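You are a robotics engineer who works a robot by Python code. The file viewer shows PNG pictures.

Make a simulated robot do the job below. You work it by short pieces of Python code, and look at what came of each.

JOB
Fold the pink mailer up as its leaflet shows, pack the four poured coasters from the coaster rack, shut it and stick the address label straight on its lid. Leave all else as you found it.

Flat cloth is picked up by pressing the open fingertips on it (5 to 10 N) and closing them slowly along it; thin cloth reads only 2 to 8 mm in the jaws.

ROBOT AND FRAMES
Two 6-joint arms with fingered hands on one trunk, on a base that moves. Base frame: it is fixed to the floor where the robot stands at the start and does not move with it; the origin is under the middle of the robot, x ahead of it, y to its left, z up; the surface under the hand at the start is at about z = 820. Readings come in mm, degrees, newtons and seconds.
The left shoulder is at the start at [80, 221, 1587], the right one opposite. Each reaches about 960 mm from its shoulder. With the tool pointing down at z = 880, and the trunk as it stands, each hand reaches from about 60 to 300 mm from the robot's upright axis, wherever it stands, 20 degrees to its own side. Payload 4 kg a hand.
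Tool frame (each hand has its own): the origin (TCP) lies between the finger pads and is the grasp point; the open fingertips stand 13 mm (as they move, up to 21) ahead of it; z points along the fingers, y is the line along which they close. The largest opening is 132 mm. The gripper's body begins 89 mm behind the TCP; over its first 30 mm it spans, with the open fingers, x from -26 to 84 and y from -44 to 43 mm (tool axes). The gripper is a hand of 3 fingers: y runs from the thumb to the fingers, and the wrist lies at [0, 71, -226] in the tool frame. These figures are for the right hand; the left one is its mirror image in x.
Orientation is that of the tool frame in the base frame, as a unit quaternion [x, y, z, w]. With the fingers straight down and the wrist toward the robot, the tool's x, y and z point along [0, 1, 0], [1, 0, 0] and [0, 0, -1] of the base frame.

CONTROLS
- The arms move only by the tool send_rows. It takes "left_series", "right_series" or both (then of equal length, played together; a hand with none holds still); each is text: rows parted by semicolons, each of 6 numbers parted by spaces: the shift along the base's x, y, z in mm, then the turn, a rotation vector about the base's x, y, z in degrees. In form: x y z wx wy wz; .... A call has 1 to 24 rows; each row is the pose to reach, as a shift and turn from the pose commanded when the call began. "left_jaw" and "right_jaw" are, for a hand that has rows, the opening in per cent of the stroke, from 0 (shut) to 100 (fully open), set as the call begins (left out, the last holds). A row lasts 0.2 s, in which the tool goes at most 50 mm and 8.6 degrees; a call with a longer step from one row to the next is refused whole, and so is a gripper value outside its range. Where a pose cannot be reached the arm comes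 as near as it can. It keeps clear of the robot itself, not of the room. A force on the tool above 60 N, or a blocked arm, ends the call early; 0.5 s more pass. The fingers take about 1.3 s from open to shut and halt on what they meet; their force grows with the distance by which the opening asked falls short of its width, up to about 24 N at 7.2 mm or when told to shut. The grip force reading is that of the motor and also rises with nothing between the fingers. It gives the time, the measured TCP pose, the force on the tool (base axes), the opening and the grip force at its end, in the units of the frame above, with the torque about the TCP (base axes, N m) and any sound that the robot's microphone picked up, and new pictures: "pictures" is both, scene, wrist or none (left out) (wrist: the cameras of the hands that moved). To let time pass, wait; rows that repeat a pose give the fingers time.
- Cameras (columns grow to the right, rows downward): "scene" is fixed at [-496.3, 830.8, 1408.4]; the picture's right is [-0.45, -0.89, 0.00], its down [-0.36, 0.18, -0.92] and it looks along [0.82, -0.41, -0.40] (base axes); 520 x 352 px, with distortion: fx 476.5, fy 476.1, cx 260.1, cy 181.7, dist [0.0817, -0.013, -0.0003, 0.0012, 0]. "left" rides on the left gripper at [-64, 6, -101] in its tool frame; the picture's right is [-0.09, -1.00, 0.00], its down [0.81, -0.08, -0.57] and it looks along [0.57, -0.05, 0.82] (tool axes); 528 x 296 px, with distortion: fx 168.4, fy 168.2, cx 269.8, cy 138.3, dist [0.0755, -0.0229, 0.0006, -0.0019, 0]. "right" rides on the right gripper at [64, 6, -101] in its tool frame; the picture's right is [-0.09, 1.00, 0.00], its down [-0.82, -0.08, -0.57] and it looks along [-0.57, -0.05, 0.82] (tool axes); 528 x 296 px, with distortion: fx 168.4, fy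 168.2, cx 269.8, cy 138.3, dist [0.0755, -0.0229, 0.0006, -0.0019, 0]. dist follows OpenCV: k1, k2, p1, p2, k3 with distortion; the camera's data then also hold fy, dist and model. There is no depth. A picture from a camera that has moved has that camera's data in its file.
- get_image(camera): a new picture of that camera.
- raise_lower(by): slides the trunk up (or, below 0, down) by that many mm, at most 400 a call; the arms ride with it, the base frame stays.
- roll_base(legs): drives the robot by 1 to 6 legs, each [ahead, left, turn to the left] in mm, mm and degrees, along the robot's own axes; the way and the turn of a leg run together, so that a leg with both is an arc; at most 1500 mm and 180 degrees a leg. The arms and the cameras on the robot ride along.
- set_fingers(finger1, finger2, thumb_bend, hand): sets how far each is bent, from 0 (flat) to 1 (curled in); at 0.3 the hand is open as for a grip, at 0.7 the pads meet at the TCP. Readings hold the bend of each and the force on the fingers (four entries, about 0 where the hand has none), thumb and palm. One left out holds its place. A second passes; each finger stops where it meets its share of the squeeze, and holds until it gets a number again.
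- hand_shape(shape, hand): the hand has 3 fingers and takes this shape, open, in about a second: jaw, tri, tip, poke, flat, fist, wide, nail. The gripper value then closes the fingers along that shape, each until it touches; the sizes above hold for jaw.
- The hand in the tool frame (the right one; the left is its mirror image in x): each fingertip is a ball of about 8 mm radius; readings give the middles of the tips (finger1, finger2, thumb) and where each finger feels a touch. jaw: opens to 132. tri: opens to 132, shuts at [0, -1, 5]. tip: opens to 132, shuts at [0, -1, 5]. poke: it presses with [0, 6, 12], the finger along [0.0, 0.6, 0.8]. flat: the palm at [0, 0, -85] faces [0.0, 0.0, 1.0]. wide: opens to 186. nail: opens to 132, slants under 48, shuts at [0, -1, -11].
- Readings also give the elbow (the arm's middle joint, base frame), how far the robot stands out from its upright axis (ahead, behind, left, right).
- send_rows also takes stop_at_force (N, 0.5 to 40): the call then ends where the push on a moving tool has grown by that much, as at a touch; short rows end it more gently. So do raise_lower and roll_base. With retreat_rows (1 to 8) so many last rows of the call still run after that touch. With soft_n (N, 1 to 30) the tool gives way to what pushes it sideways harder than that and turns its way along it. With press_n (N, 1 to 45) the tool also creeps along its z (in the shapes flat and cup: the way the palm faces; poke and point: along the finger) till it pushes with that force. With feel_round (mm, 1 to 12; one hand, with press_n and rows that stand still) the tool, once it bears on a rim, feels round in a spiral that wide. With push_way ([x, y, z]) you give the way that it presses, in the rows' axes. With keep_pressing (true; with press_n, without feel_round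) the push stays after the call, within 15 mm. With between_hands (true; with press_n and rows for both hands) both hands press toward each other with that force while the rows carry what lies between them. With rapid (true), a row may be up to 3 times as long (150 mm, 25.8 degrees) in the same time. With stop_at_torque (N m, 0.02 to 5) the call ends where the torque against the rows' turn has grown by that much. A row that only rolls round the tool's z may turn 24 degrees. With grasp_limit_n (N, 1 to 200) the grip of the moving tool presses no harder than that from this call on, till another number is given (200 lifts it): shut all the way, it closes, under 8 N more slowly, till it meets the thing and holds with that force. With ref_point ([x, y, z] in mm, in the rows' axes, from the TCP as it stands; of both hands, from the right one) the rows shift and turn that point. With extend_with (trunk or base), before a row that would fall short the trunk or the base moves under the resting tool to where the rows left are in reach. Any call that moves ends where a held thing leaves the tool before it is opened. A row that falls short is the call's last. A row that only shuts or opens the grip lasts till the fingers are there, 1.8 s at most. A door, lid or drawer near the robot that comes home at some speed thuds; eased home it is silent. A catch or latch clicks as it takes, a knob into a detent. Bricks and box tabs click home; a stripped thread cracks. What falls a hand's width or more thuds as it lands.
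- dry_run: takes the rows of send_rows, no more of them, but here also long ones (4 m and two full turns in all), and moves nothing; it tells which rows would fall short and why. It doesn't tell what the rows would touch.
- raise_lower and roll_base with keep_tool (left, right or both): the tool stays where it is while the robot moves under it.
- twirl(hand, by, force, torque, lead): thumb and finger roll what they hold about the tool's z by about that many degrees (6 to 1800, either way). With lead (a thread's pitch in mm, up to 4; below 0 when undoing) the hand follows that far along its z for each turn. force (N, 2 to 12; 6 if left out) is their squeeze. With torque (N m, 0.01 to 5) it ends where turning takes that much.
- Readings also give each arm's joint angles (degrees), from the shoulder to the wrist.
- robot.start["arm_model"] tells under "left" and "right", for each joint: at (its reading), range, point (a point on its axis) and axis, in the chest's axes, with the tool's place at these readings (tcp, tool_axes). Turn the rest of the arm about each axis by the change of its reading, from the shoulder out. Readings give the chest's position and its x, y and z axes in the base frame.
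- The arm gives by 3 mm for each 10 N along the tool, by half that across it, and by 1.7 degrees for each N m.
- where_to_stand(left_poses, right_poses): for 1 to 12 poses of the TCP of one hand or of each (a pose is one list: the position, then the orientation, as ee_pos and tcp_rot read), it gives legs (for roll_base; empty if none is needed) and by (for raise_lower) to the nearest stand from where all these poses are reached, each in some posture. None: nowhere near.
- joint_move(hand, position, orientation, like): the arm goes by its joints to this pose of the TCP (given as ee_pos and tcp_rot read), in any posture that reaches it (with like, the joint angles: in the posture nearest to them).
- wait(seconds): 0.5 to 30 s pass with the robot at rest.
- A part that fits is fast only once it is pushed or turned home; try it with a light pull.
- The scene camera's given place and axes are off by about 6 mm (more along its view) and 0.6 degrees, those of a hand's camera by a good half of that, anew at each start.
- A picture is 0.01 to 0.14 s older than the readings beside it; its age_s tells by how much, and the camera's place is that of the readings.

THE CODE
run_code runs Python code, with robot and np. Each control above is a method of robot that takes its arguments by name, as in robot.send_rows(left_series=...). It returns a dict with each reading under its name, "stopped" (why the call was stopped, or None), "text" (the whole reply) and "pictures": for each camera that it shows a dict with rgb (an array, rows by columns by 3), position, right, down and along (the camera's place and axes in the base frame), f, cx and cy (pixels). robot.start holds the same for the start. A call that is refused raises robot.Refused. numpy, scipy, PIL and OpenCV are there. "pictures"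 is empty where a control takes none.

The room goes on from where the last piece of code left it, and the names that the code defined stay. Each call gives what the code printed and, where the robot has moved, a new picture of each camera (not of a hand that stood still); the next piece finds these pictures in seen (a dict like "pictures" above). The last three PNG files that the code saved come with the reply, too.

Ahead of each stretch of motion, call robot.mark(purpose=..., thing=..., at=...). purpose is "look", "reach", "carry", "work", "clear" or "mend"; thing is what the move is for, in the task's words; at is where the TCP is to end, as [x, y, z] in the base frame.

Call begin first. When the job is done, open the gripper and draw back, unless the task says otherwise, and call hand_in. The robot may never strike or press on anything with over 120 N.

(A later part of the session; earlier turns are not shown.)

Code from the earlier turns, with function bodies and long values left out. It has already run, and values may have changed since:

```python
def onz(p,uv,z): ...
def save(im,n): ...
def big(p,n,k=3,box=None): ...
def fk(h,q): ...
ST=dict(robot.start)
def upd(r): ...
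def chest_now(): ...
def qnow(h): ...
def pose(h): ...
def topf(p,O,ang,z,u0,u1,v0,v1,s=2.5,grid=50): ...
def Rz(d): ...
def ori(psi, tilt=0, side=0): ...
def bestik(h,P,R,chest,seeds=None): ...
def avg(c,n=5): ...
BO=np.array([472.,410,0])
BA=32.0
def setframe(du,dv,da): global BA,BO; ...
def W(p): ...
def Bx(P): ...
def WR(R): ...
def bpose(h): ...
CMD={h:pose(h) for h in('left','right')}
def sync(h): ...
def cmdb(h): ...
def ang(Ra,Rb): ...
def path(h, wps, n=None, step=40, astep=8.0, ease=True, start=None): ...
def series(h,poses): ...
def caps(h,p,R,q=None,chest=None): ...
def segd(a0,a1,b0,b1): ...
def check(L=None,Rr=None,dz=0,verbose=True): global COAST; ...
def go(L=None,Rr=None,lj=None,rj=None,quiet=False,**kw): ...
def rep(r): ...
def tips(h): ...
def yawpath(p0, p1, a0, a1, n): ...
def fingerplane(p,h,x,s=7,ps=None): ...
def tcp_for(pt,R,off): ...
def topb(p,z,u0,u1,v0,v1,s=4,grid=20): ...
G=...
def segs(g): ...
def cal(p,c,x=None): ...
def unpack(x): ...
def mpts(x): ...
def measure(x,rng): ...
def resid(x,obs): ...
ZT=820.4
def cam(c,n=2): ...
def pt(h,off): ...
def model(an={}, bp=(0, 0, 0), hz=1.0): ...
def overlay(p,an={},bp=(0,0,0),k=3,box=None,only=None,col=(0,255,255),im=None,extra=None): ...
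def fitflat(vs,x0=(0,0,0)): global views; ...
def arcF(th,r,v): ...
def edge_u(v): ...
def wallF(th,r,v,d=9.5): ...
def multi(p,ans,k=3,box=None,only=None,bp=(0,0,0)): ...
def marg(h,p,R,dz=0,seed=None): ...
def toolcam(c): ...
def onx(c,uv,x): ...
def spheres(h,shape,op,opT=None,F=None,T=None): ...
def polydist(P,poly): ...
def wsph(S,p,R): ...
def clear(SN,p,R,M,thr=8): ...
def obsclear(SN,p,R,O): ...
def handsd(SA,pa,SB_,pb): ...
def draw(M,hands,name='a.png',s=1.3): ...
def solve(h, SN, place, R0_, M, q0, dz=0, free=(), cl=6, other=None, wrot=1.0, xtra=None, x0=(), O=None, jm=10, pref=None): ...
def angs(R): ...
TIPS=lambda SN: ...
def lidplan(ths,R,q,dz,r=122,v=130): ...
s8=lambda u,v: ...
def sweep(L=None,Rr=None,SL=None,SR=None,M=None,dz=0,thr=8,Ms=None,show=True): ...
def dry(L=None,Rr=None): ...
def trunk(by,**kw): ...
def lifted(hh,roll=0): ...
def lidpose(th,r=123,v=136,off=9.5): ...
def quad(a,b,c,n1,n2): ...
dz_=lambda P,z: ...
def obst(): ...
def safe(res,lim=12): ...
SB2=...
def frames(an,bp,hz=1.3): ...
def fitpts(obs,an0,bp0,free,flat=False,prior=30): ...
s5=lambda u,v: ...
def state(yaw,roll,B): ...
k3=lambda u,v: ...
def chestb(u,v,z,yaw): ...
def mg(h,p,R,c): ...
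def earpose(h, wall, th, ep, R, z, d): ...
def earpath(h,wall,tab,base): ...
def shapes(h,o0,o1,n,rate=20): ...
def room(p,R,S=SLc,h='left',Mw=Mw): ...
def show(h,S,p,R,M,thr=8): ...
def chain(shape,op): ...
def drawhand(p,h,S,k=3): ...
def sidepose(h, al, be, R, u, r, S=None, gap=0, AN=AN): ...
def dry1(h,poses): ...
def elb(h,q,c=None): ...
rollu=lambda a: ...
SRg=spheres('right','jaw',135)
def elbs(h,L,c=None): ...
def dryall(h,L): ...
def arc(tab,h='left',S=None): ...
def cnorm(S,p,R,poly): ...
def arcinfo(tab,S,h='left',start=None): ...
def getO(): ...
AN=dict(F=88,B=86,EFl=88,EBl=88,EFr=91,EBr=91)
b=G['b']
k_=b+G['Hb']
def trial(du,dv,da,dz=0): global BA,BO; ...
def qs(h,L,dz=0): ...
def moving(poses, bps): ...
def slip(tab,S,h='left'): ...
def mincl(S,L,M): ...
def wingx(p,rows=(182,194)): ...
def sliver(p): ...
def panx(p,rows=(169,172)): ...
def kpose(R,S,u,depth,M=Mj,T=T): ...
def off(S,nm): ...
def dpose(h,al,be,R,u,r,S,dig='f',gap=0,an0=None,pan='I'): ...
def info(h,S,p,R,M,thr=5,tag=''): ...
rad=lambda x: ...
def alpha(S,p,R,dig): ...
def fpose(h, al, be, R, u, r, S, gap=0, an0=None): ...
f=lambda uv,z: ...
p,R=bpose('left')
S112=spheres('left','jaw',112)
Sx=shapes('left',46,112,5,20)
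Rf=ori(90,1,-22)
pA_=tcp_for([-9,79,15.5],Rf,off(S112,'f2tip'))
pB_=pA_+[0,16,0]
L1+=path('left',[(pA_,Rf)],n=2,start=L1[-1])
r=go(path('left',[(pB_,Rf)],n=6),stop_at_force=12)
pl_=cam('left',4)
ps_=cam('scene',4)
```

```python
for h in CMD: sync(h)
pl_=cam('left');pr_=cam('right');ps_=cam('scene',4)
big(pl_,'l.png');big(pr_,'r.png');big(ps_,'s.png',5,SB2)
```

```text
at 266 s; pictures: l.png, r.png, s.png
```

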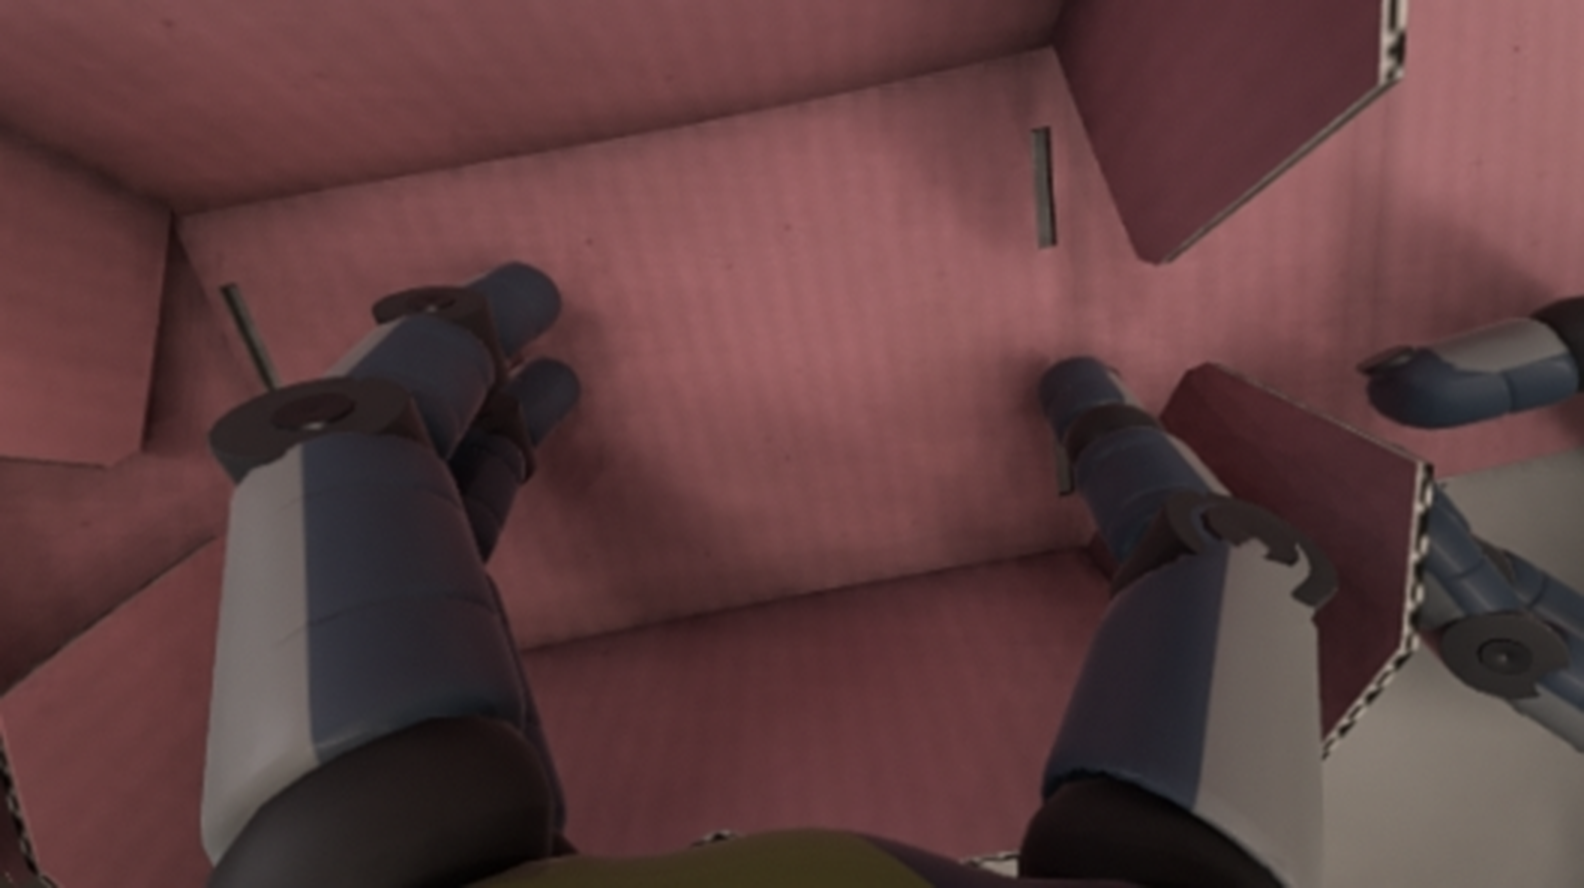

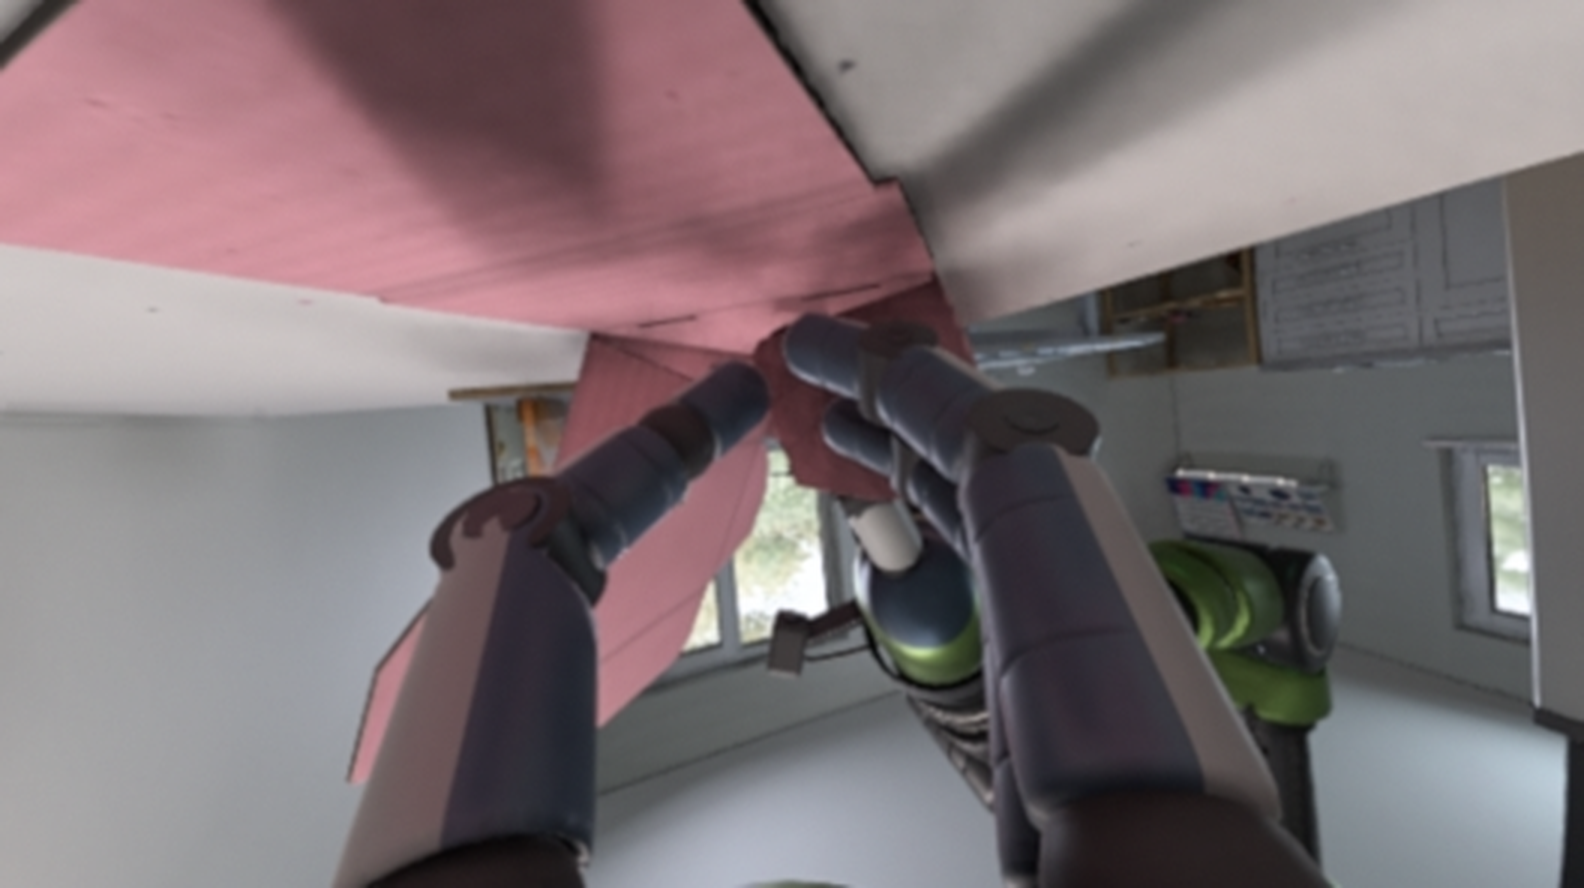

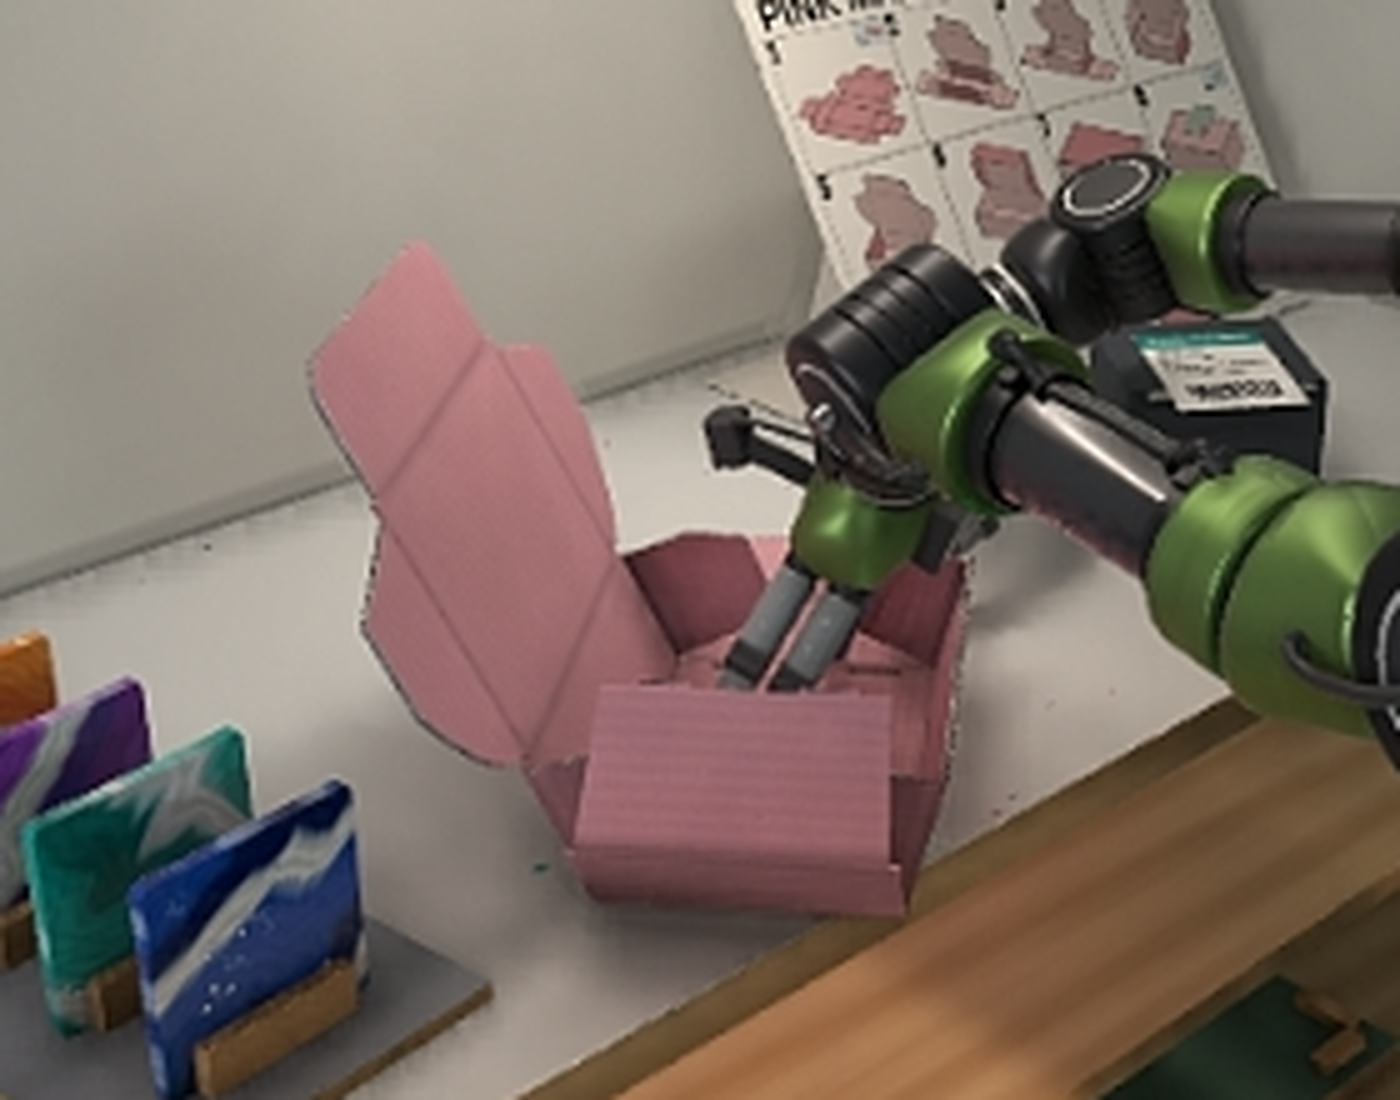

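```python
obs=[(pl_,k3(174,214),'base',b-0.5,105),(pl_,k3(1052,48),'base',b-0.5,-105),(pl_,k3(229,287),'base',47,102),(pl_,k3(1040,129),'base',47,-102),(pl_,k3(1047,246),'base',22,-102),(pl_,k3(1066,493),'base',-47,-102),(pl_,k3(1090,546),'base',-b+0.5,-105),
(pl_,k3(1392,82),'EBr',b+49,-G['eo']),(pl_,k3(1424,464),'EFr',-b-49,-G['eo']),(pl_,k3(1410,645),'EFr',-130.3,-143),
(pr_,k3(590,331),'base',b,-107),(pr_,k3(933,275),'base',-b,-107),(pr_,k3(897,180),'Sr',-67.5,-176.3),
(ps_,s5(378,500),'L',G['lid'],G['w']),(ps_,s5(488,342),'L',G['lid'],-G['w']),(ps_,s5(614,553),'L',k_,-G['w']),(ps_,s5(523,760),'L',k_,G['w']),(ps_,s5(548,347),'Wr',237,-G['wo']),(ps_,s5(362,625),'Wl',237,G['wo']),
(ps_,s5(602,686),'Il',61,G['so']),(ps_,s5(888,698),'Il',-61,G['so']),(ps_,s5(570,850),'Sl',67.5,176.3),(ps_,s5(902,866),'Sl',-67.5,176.3),(ps_,s5(590,900),'base',b,108),(ps_,s5(905,913),'base',-b,108),(ps_,s5(946,780),'F',-134.8,G['e'])]
an1,bp1=fitpts(obs,dict(AN,Sl=50,Il=70,B=62,F=76,L=0),(0,55,18),['F','B','Sl','Il','EBr','EFr'],flat=True)
BOprev,BAprev=BO.copy(),BA
setframe(*bp1); O=getO(); print(BO,BA); M=model(an1)
for h in CMD: print(h,np.round(bpose(h)[0],1),angs(bpose(h)[1]),np.round(tips(h),1).tolist())
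print([round(edge_u(v)) for v in(-108,0,50,108)]); print(clear(S112,*bpose('left'),M,15))
save(overlay(ps_,an1,(0,0,0),k=5,box=SB2),'s.png'); print(robot.dry_run(right_series='0 0 0 0 0 0')['text'])
```

```text
bp [-10.9  63.   15.8] {'F': 76.1, 'B': 64.7, 'EFl': 88, 'EBl': 88, 'EFr': 67.9, 'EBr': 85.5, 'L': 0, 'Sl': 50.2, 'Il': 92.0} err [3.4 1.4 1.6 3.  0.7 1.8 3.6 0.5 1.  2.1 0.4 1.2 2.6 1.  1.2 1.2 0.9 1.7
 1.1 0.3 0.8 1.  1.2 1.1 0.6 0.8]
[385.01558469 443.10855421   0.        ] 58.085827479741084
left [  2.5 -34.   24.6] [74, 1, -22] [[33.0, 24.2, 26.2], [10.2, 30.3, 16.2], [-13.4, -97.6, 20.6]]
right [ -39.1 -158.2   38.9] [163, 1, -56] [[-56.2, -156.0, 27.1], [-72.5, -136.6, 47.0], [3.5, -167.8, 36.0]]
[-221, -132, -90, -42]
{('f23', 'base'): 12.8, ('f2tip', 'base'): 6.1, ('thtip', 'base'): 9.5, ('th3', 'base'): 14.5, ('thtip', 'Sr'): 13.0, ('thtip', 'table'): 11.9, ('f2tip', 'table'): 8.5}
every row is in reach
right fingertips at the last pose, as now bent (base frame): [[496.0, 322.0, 846.0], [483.0, 328.0, 866.0], [508.0, 340.0, 856.0]]
at 266 s; pictures: scene, right, s.png
```

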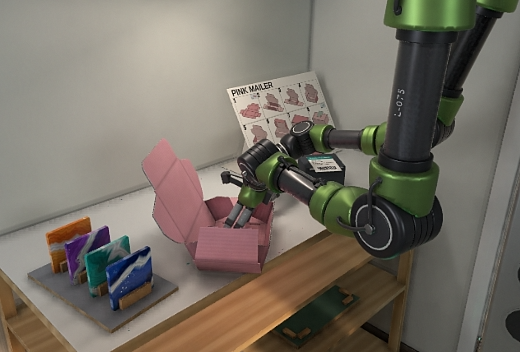

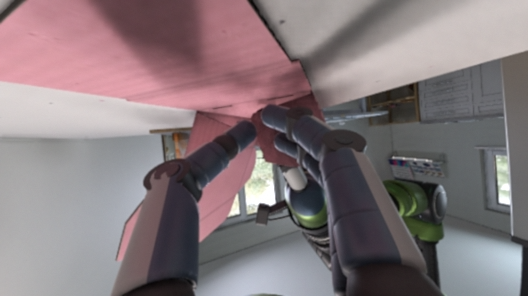

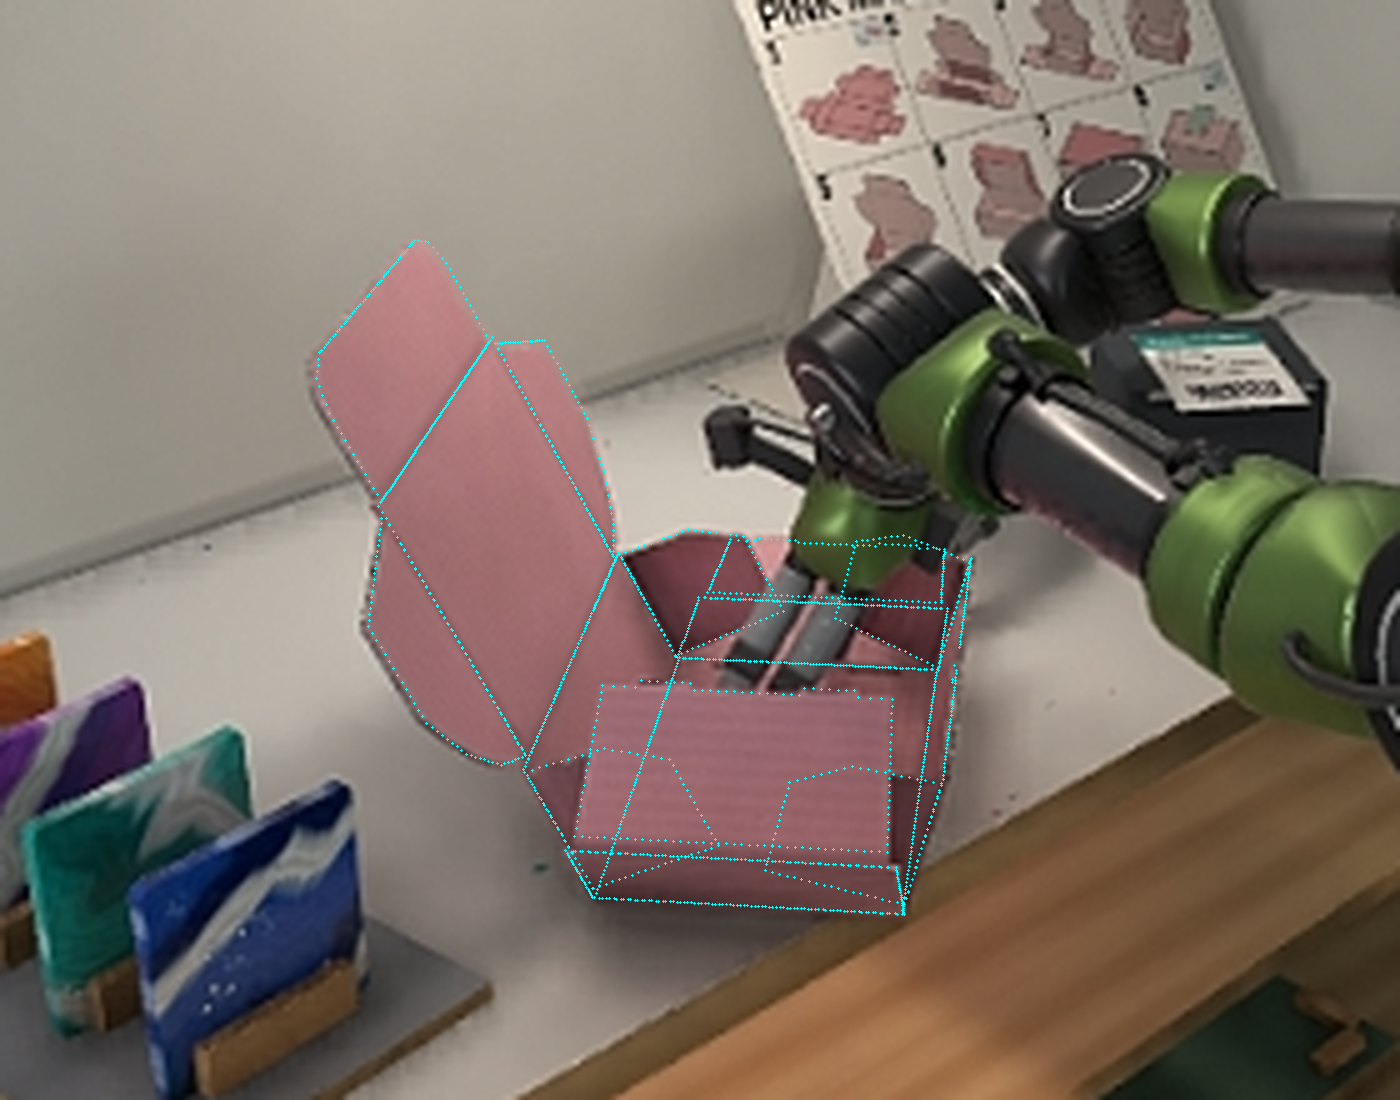

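```python
import inspect
import types,dis
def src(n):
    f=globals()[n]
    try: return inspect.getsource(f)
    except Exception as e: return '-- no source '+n
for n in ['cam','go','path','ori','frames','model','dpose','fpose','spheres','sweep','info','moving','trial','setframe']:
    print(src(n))
ps=cam('scene'); pl=cam('left'); pr=cam('right')
save(overlay(ps,an1,k=3),'s.png'); save(overlay(pl,an1,k=3),'l.png'); save(overlay(pr,an1,k=3),'r.png')
```

```text
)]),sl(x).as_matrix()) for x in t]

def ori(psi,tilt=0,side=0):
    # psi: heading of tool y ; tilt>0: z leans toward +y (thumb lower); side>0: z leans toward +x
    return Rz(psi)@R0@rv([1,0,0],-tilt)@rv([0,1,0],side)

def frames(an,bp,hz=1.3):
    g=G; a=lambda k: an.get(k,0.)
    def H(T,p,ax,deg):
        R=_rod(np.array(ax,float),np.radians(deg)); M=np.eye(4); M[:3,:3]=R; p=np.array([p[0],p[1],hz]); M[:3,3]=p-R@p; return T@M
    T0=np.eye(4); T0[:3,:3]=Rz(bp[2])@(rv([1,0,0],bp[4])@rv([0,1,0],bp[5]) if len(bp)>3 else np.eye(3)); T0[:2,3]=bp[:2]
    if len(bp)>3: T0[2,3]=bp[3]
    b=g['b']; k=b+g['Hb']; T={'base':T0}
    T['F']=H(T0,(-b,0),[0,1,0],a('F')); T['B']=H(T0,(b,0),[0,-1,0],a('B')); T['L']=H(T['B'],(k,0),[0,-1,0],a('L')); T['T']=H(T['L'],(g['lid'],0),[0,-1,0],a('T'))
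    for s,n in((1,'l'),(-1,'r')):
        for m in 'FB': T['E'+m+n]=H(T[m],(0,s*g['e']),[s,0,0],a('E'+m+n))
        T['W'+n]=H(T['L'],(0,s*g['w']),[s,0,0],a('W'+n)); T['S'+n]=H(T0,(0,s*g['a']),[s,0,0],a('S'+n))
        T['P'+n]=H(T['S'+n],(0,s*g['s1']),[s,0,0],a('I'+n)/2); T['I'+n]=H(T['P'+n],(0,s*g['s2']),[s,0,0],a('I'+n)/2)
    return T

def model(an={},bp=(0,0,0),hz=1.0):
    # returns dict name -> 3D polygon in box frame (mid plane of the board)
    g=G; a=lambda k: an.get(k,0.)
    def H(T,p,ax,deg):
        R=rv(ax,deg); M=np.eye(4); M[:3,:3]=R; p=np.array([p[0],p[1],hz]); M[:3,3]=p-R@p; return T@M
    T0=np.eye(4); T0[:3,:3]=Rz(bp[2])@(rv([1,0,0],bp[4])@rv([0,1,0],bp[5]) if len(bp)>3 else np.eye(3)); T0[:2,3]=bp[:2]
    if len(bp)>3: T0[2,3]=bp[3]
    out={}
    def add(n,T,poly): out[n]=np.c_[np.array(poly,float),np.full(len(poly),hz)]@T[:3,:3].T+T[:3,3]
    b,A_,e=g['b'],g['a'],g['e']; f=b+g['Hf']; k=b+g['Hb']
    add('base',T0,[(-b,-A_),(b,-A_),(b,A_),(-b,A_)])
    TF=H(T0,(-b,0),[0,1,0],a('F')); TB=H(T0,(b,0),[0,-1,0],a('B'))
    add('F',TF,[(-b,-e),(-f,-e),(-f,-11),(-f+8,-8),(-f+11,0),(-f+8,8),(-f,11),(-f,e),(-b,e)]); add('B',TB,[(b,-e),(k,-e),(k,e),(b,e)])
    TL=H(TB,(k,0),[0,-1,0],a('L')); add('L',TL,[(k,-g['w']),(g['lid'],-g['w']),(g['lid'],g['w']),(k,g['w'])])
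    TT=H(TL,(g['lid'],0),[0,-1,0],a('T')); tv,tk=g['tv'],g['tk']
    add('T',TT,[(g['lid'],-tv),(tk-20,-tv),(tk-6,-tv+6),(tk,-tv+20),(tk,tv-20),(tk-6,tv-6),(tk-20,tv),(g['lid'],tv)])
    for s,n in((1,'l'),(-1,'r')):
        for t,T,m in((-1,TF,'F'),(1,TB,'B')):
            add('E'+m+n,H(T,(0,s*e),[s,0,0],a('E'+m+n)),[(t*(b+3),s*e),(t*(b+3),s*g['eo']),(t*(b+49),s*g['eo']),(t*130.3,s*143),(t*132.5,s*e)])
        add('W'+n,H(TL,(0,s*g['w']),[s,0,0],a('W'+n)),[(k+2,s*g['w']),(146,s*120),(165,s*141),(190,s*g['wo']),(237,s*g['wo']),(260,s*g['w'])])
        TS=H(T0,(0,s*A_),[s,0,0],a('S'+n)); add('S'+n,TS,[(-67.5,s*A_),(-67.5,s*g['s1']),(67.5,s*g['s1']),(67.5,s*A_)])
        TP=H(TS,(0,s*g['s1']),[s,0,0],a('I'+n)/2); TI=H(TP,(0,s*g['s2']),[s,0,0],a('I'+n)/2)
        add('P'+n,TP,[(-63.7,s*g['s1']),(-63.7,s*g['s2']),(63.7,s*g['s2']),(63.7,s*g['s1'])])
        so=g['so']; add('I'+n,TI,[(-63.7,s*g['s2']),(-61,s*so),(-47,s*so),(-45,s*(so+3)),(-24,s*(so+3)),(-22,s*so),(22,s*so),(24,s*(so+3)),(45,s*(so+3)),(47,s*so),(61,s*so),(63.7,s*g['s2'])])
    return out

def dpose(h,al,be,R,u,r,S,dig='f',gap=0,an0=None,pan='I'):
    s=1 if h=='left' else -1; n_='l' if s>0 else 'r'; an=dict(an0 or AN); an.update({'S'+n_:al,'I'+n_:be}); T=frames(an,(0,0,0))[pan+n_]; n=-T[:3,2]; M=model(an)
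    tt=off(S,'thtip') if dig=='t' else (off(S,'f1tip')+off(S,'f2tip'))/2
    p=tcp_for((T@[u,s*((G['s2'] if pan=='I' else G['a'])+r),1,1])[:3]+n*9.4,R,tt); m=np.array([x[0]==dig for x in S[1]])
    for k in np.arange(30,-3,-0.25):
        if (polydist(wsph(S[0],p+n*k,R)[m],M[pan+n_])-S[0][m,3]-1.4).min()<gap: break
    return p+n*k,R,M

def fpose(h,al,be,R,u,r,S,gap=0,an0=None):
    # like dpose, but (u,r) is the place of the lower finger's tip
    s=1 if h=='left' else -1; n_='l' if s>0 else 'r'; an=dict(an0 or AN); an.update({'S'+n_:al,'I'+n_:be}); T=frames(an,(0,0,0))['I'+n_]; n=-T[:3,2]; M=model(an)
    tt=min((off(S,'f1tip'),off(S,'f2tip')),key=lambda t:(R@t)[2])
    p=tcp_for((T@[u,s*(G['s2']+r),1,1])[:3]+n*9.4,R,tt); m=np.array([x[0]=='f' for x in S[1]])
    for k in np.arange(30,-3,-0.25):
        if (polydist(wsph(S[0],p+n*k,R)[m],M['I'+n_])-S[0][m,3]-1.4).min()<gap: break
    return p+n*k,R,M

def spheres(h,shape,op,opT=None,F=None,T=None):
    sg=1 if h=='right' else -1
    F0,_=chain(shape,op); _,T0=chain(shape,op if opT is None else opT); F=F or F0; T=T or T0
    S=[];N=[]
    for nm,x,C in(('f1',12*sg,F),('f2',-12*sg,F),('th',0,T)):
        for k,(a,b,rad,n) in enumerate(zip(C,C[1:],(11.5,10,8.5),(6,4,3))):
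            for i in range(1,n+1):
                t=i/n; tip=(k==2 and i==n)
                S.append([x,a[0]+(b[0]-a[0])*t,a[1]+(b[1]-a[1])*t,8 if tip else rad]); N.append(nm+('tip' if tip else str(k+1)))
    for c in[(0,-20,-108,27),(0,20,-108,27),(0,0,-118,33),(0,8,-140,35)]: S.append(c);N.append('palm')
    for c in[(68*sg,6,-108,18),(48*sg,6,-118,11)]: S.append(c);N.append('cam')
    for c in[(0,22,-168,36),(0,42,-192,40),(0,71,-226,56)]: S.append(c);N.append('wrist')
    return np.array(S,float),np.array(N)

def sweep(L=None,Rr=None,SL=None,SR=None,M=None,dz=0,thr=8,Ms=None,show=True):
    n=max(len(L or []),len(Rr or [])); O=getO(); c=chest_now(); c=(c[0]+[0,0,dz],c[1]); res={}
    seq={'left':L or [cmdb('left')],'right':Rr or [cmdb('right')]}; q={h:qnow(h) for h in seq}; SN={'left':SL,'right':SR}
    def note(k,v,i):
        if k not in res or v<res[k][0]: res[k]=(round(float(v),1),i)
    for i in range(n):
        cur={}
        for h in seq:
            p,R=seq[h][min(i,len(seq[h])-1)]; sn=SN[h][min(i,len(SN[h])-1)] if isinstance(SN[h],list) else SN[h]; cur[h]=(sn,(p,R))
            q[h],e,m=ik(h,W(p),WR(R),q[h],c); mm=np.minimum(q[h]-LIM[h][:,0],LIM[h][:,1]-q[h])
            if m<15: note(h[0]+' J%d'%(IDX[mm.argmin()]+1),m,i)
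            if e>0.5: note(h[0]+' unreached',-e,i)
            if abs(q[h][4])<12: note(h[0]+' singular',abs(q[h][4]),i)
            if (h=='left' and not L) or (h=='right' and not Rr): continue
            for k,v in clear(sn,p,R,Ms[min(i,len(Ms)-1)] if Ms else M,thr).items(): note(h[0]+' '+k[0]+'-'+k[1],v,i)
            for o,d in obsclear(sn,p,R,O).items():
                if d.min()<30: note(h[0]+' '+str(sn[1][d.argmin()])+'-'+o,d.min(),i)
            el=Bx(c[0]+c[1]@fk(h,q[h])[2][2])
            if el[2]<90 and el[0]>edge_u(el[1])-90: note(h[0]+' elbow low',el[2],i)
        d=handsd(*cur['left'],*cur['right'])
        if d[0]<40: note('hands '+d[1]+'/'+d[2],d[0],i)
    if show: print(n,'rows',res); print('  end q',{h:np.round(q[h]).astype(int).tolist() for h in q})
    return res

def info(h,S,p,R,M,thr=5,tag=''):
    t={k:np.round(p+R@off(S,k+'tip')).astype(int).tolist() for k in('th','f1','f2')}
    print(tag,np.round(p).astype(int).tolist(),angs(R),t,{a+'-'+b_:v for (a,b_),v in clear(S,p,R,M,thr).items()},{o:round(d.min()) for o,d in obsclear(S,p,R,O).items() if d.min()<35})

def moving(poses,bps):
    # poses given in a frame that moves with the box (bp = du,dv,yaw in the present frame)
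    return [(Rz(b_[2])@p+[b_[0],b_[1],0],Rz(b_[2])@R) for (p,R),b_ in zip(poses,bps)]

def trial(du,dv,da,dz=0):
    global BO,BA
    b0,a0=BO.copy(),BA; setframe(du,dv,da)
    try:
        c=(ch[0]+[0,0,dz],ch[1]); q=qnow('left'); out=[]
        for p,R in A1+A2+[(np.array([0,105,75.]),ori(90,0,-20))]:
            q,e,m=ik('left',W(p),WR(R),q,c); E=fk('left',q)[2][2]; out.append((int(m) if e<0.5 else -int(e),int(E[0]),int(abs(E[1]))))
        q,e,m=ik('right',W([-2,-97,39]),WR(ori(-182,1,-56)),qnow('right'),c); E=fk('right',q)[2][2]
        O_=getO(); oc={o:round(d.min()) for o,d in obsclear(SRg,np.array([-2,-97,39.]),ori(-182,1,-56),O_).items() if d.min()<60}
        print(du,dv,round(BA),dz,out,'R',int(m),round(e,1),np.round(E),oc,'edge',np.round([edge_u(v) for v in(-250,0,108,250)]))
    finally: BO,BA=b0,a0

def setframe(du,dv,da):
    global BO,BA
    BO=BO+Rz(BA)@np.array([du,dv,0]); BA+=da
at 266 s; pictures: s.png, l.png, r.png
```

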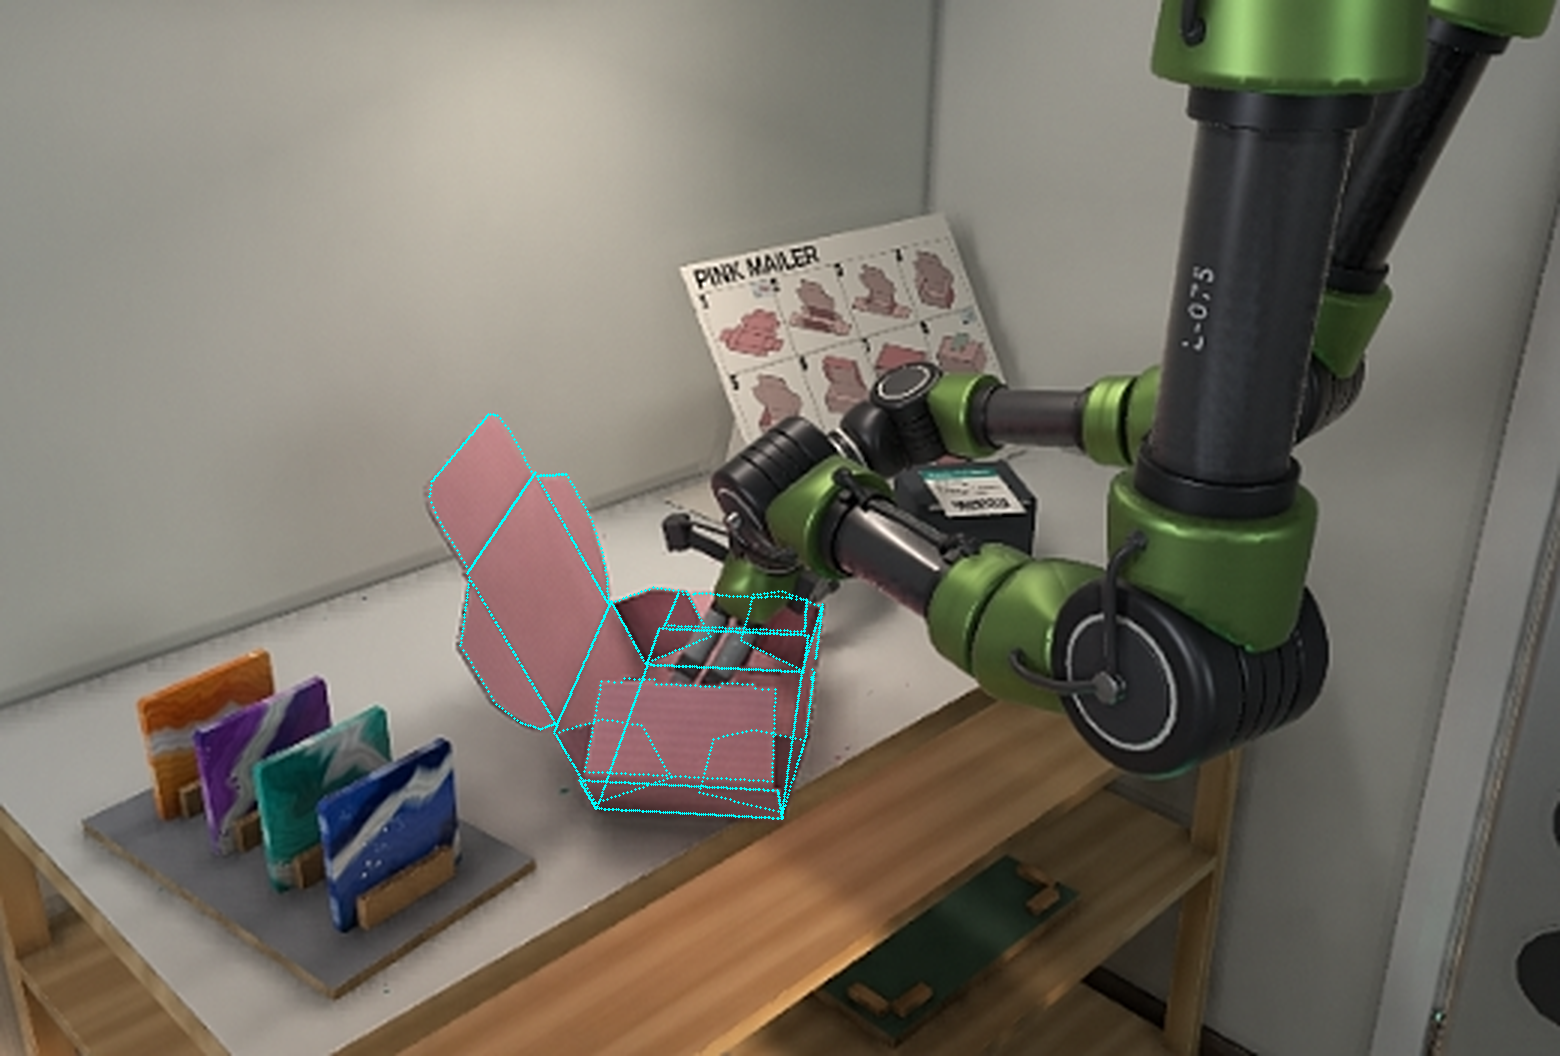

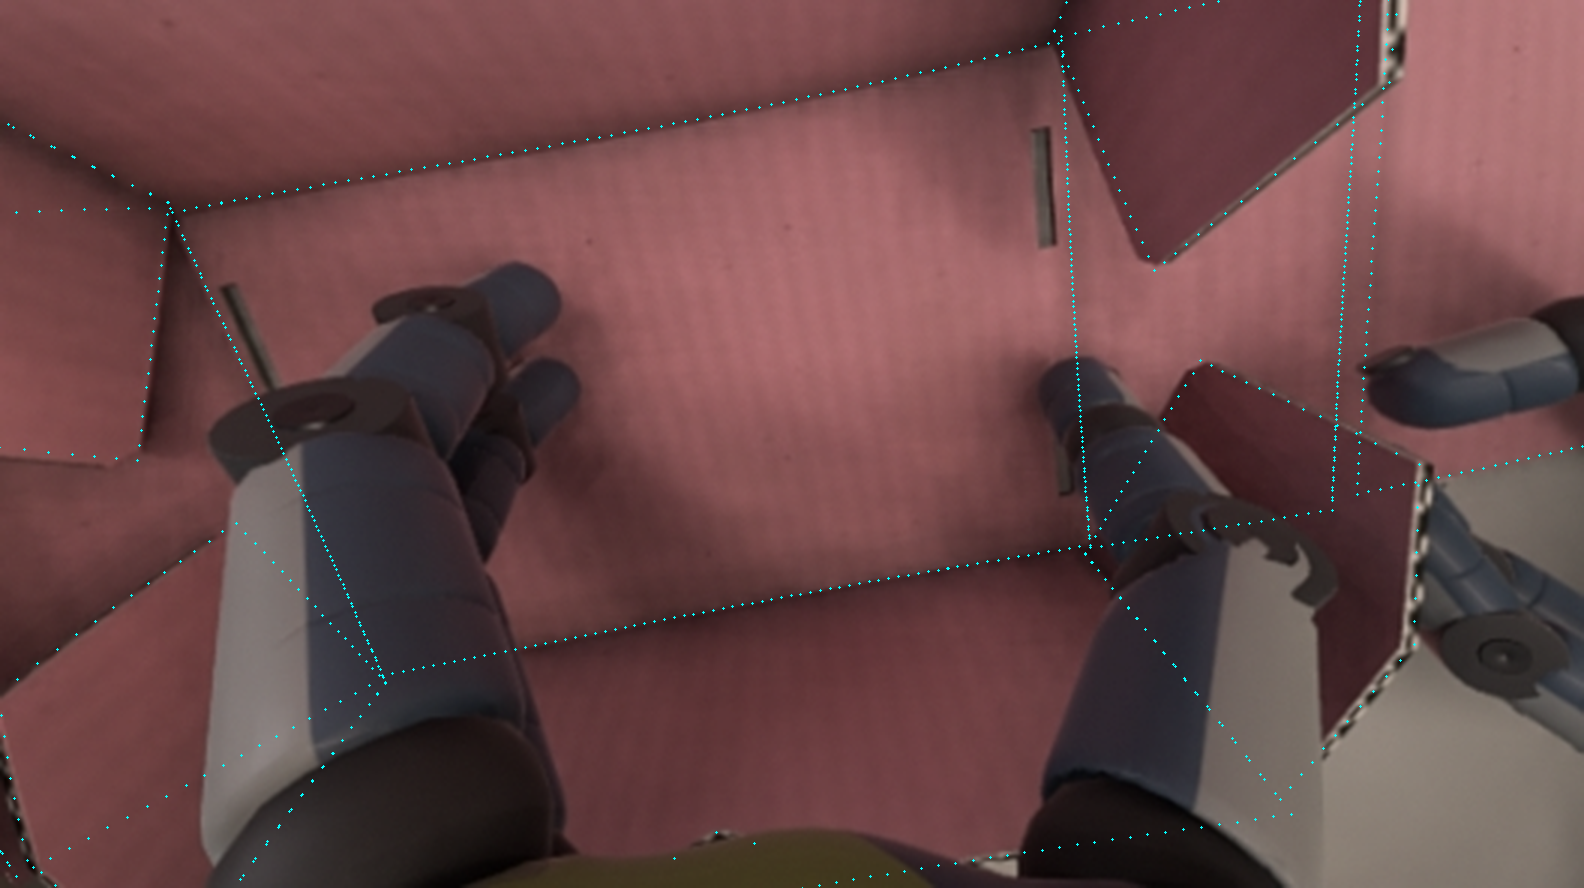

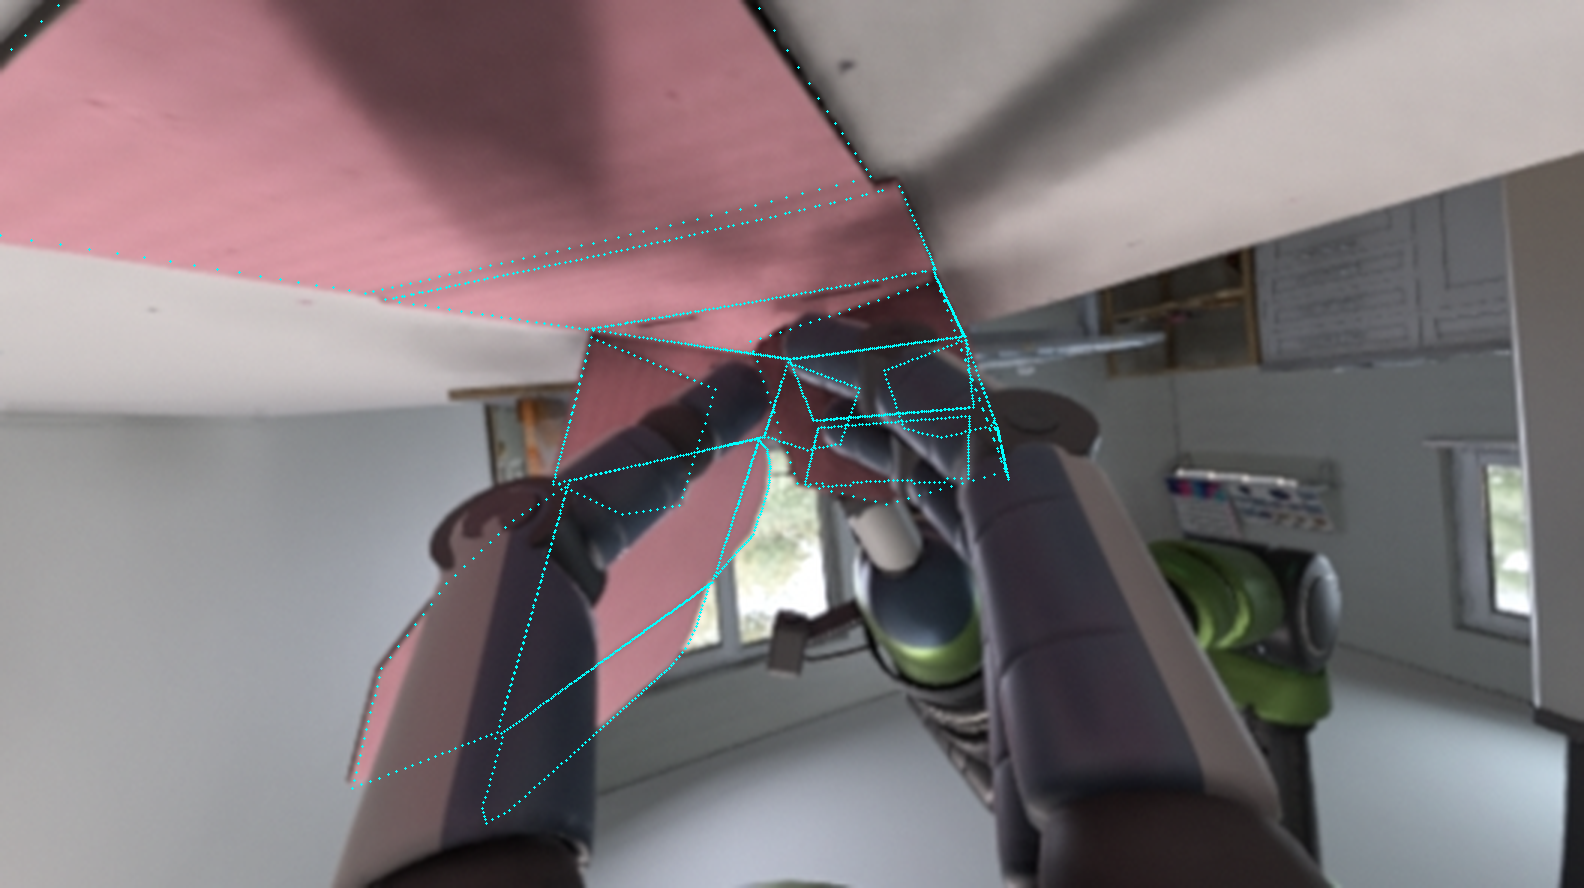

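```python
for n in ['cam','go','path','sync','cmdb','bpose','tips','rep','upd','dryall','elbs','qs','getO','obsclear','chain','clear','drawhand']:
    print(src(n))
print(tips('left'),tips('right'))
```

```text
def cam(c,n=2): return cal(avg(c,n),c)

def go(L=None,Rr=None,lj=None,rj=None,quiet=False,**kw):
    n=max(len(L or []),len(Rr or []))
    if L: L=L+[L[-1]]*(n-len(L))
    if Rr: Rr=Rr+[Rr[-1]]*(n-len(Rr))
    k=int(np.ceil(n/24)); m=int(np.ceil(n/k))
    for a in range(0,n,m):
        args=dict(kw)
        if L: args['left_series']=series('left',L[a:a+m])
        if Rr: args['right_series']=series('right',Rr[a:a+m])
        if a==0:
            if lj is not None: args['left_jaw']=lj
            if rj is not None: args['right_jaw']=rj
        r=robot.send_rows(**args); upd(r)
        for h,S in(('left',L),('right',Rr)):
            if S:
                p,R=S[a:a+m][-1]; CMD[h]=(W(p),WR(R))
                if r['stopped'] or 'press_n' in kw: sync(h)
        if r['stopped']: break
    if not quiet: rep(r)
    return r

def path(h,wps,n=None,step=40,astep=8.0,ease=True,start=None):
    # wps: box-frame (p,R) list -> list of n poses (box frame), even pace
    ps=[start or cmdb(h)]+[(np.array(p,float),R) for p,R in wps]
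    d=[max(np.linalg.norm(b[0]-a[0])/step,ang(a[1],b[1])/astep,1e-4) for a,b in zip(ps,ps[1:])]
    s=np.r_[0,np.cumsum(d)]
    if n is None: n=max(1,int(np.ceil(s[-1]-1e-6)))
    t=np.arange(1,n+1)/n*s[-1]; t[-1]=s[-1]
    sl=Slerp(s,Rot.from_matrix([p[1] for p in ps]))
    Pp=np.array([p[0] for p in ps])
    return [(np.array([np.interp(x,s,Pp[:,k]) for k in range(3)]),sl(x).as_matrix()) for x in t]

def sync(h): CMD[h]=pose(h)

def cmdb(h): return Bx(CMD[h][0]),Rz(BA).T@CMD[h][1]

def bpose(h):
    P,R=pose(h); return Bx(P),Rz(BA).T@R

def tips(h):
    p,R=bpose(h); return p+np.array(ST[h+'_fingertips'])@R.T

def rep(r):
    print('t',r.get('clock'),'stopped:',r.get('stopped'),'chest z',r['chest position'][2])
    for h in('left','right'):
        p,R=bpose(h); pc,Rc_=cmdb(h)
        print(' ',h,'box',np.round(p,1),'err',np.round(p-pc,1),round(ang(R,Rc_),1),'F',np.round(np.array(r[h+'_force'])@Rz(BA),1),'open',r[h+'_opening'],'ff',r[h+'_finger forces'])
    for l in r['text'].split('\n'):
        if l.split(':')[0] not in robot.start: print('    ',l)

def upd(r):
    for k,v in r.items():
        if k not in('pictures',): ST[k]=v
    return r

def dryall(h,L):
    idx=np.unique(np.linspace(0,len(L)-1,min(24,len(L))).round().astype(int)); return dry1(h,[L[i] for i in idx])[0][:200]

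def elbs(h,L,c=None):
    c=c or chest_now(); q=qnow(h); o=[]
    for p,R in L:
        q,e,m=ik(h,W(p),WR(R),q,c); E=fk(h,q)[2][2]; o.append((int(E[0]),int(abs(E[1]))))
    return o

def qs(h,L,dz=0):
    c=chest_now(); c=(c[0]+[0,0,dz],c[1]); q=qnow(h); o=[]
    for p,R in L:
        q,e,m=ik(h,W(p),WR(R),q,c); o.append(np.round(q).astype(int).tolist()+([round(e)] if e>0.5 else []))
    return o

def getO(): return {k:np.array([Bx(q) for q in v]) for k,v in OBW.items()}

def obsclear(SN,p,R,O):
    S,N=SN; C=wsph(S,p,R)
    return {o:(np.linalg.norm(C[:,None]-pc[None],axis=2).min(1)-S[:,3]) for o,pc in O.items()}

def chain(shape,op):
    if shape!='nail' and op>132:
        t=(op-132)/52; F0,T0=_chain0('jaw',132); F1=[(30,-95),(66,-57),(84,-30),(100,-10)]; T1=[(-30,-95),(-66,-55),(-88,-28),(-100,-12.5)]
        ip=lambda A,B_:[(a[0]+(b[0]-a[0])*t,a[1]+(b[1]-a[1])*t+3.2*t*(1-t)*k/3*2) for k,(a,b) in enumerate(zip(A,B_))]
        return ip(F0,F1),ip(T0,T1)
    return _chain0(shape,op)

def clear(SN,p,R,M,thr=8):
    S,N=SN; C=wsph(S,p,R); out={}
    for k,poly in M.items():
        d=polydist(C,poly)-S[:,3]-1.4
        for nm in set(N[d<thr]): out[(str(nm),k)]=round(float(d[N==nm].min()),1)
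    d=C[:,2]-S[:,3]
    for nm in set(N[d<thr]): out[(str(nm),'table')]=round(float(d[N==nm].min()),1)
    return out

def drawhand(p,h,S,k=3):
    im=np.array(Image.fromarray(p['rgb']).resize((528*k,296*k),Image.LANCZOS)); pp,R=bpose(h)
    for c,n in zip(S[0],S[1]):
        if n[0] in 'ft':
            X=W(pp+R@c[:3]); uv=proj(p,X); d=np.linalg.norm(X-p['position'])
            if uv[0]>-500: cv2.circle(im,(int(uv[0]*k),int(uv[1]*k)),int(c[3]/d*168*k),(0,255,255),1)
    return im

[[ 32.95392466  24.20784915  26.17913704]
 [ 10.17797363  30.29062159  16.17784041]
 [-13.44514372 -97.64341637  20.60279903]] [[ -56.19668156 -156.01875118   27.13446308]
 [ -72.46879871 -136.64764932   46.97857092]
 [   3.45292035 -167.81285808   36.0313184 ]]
at 266 s; pictures: none, as the robot has not moved
```

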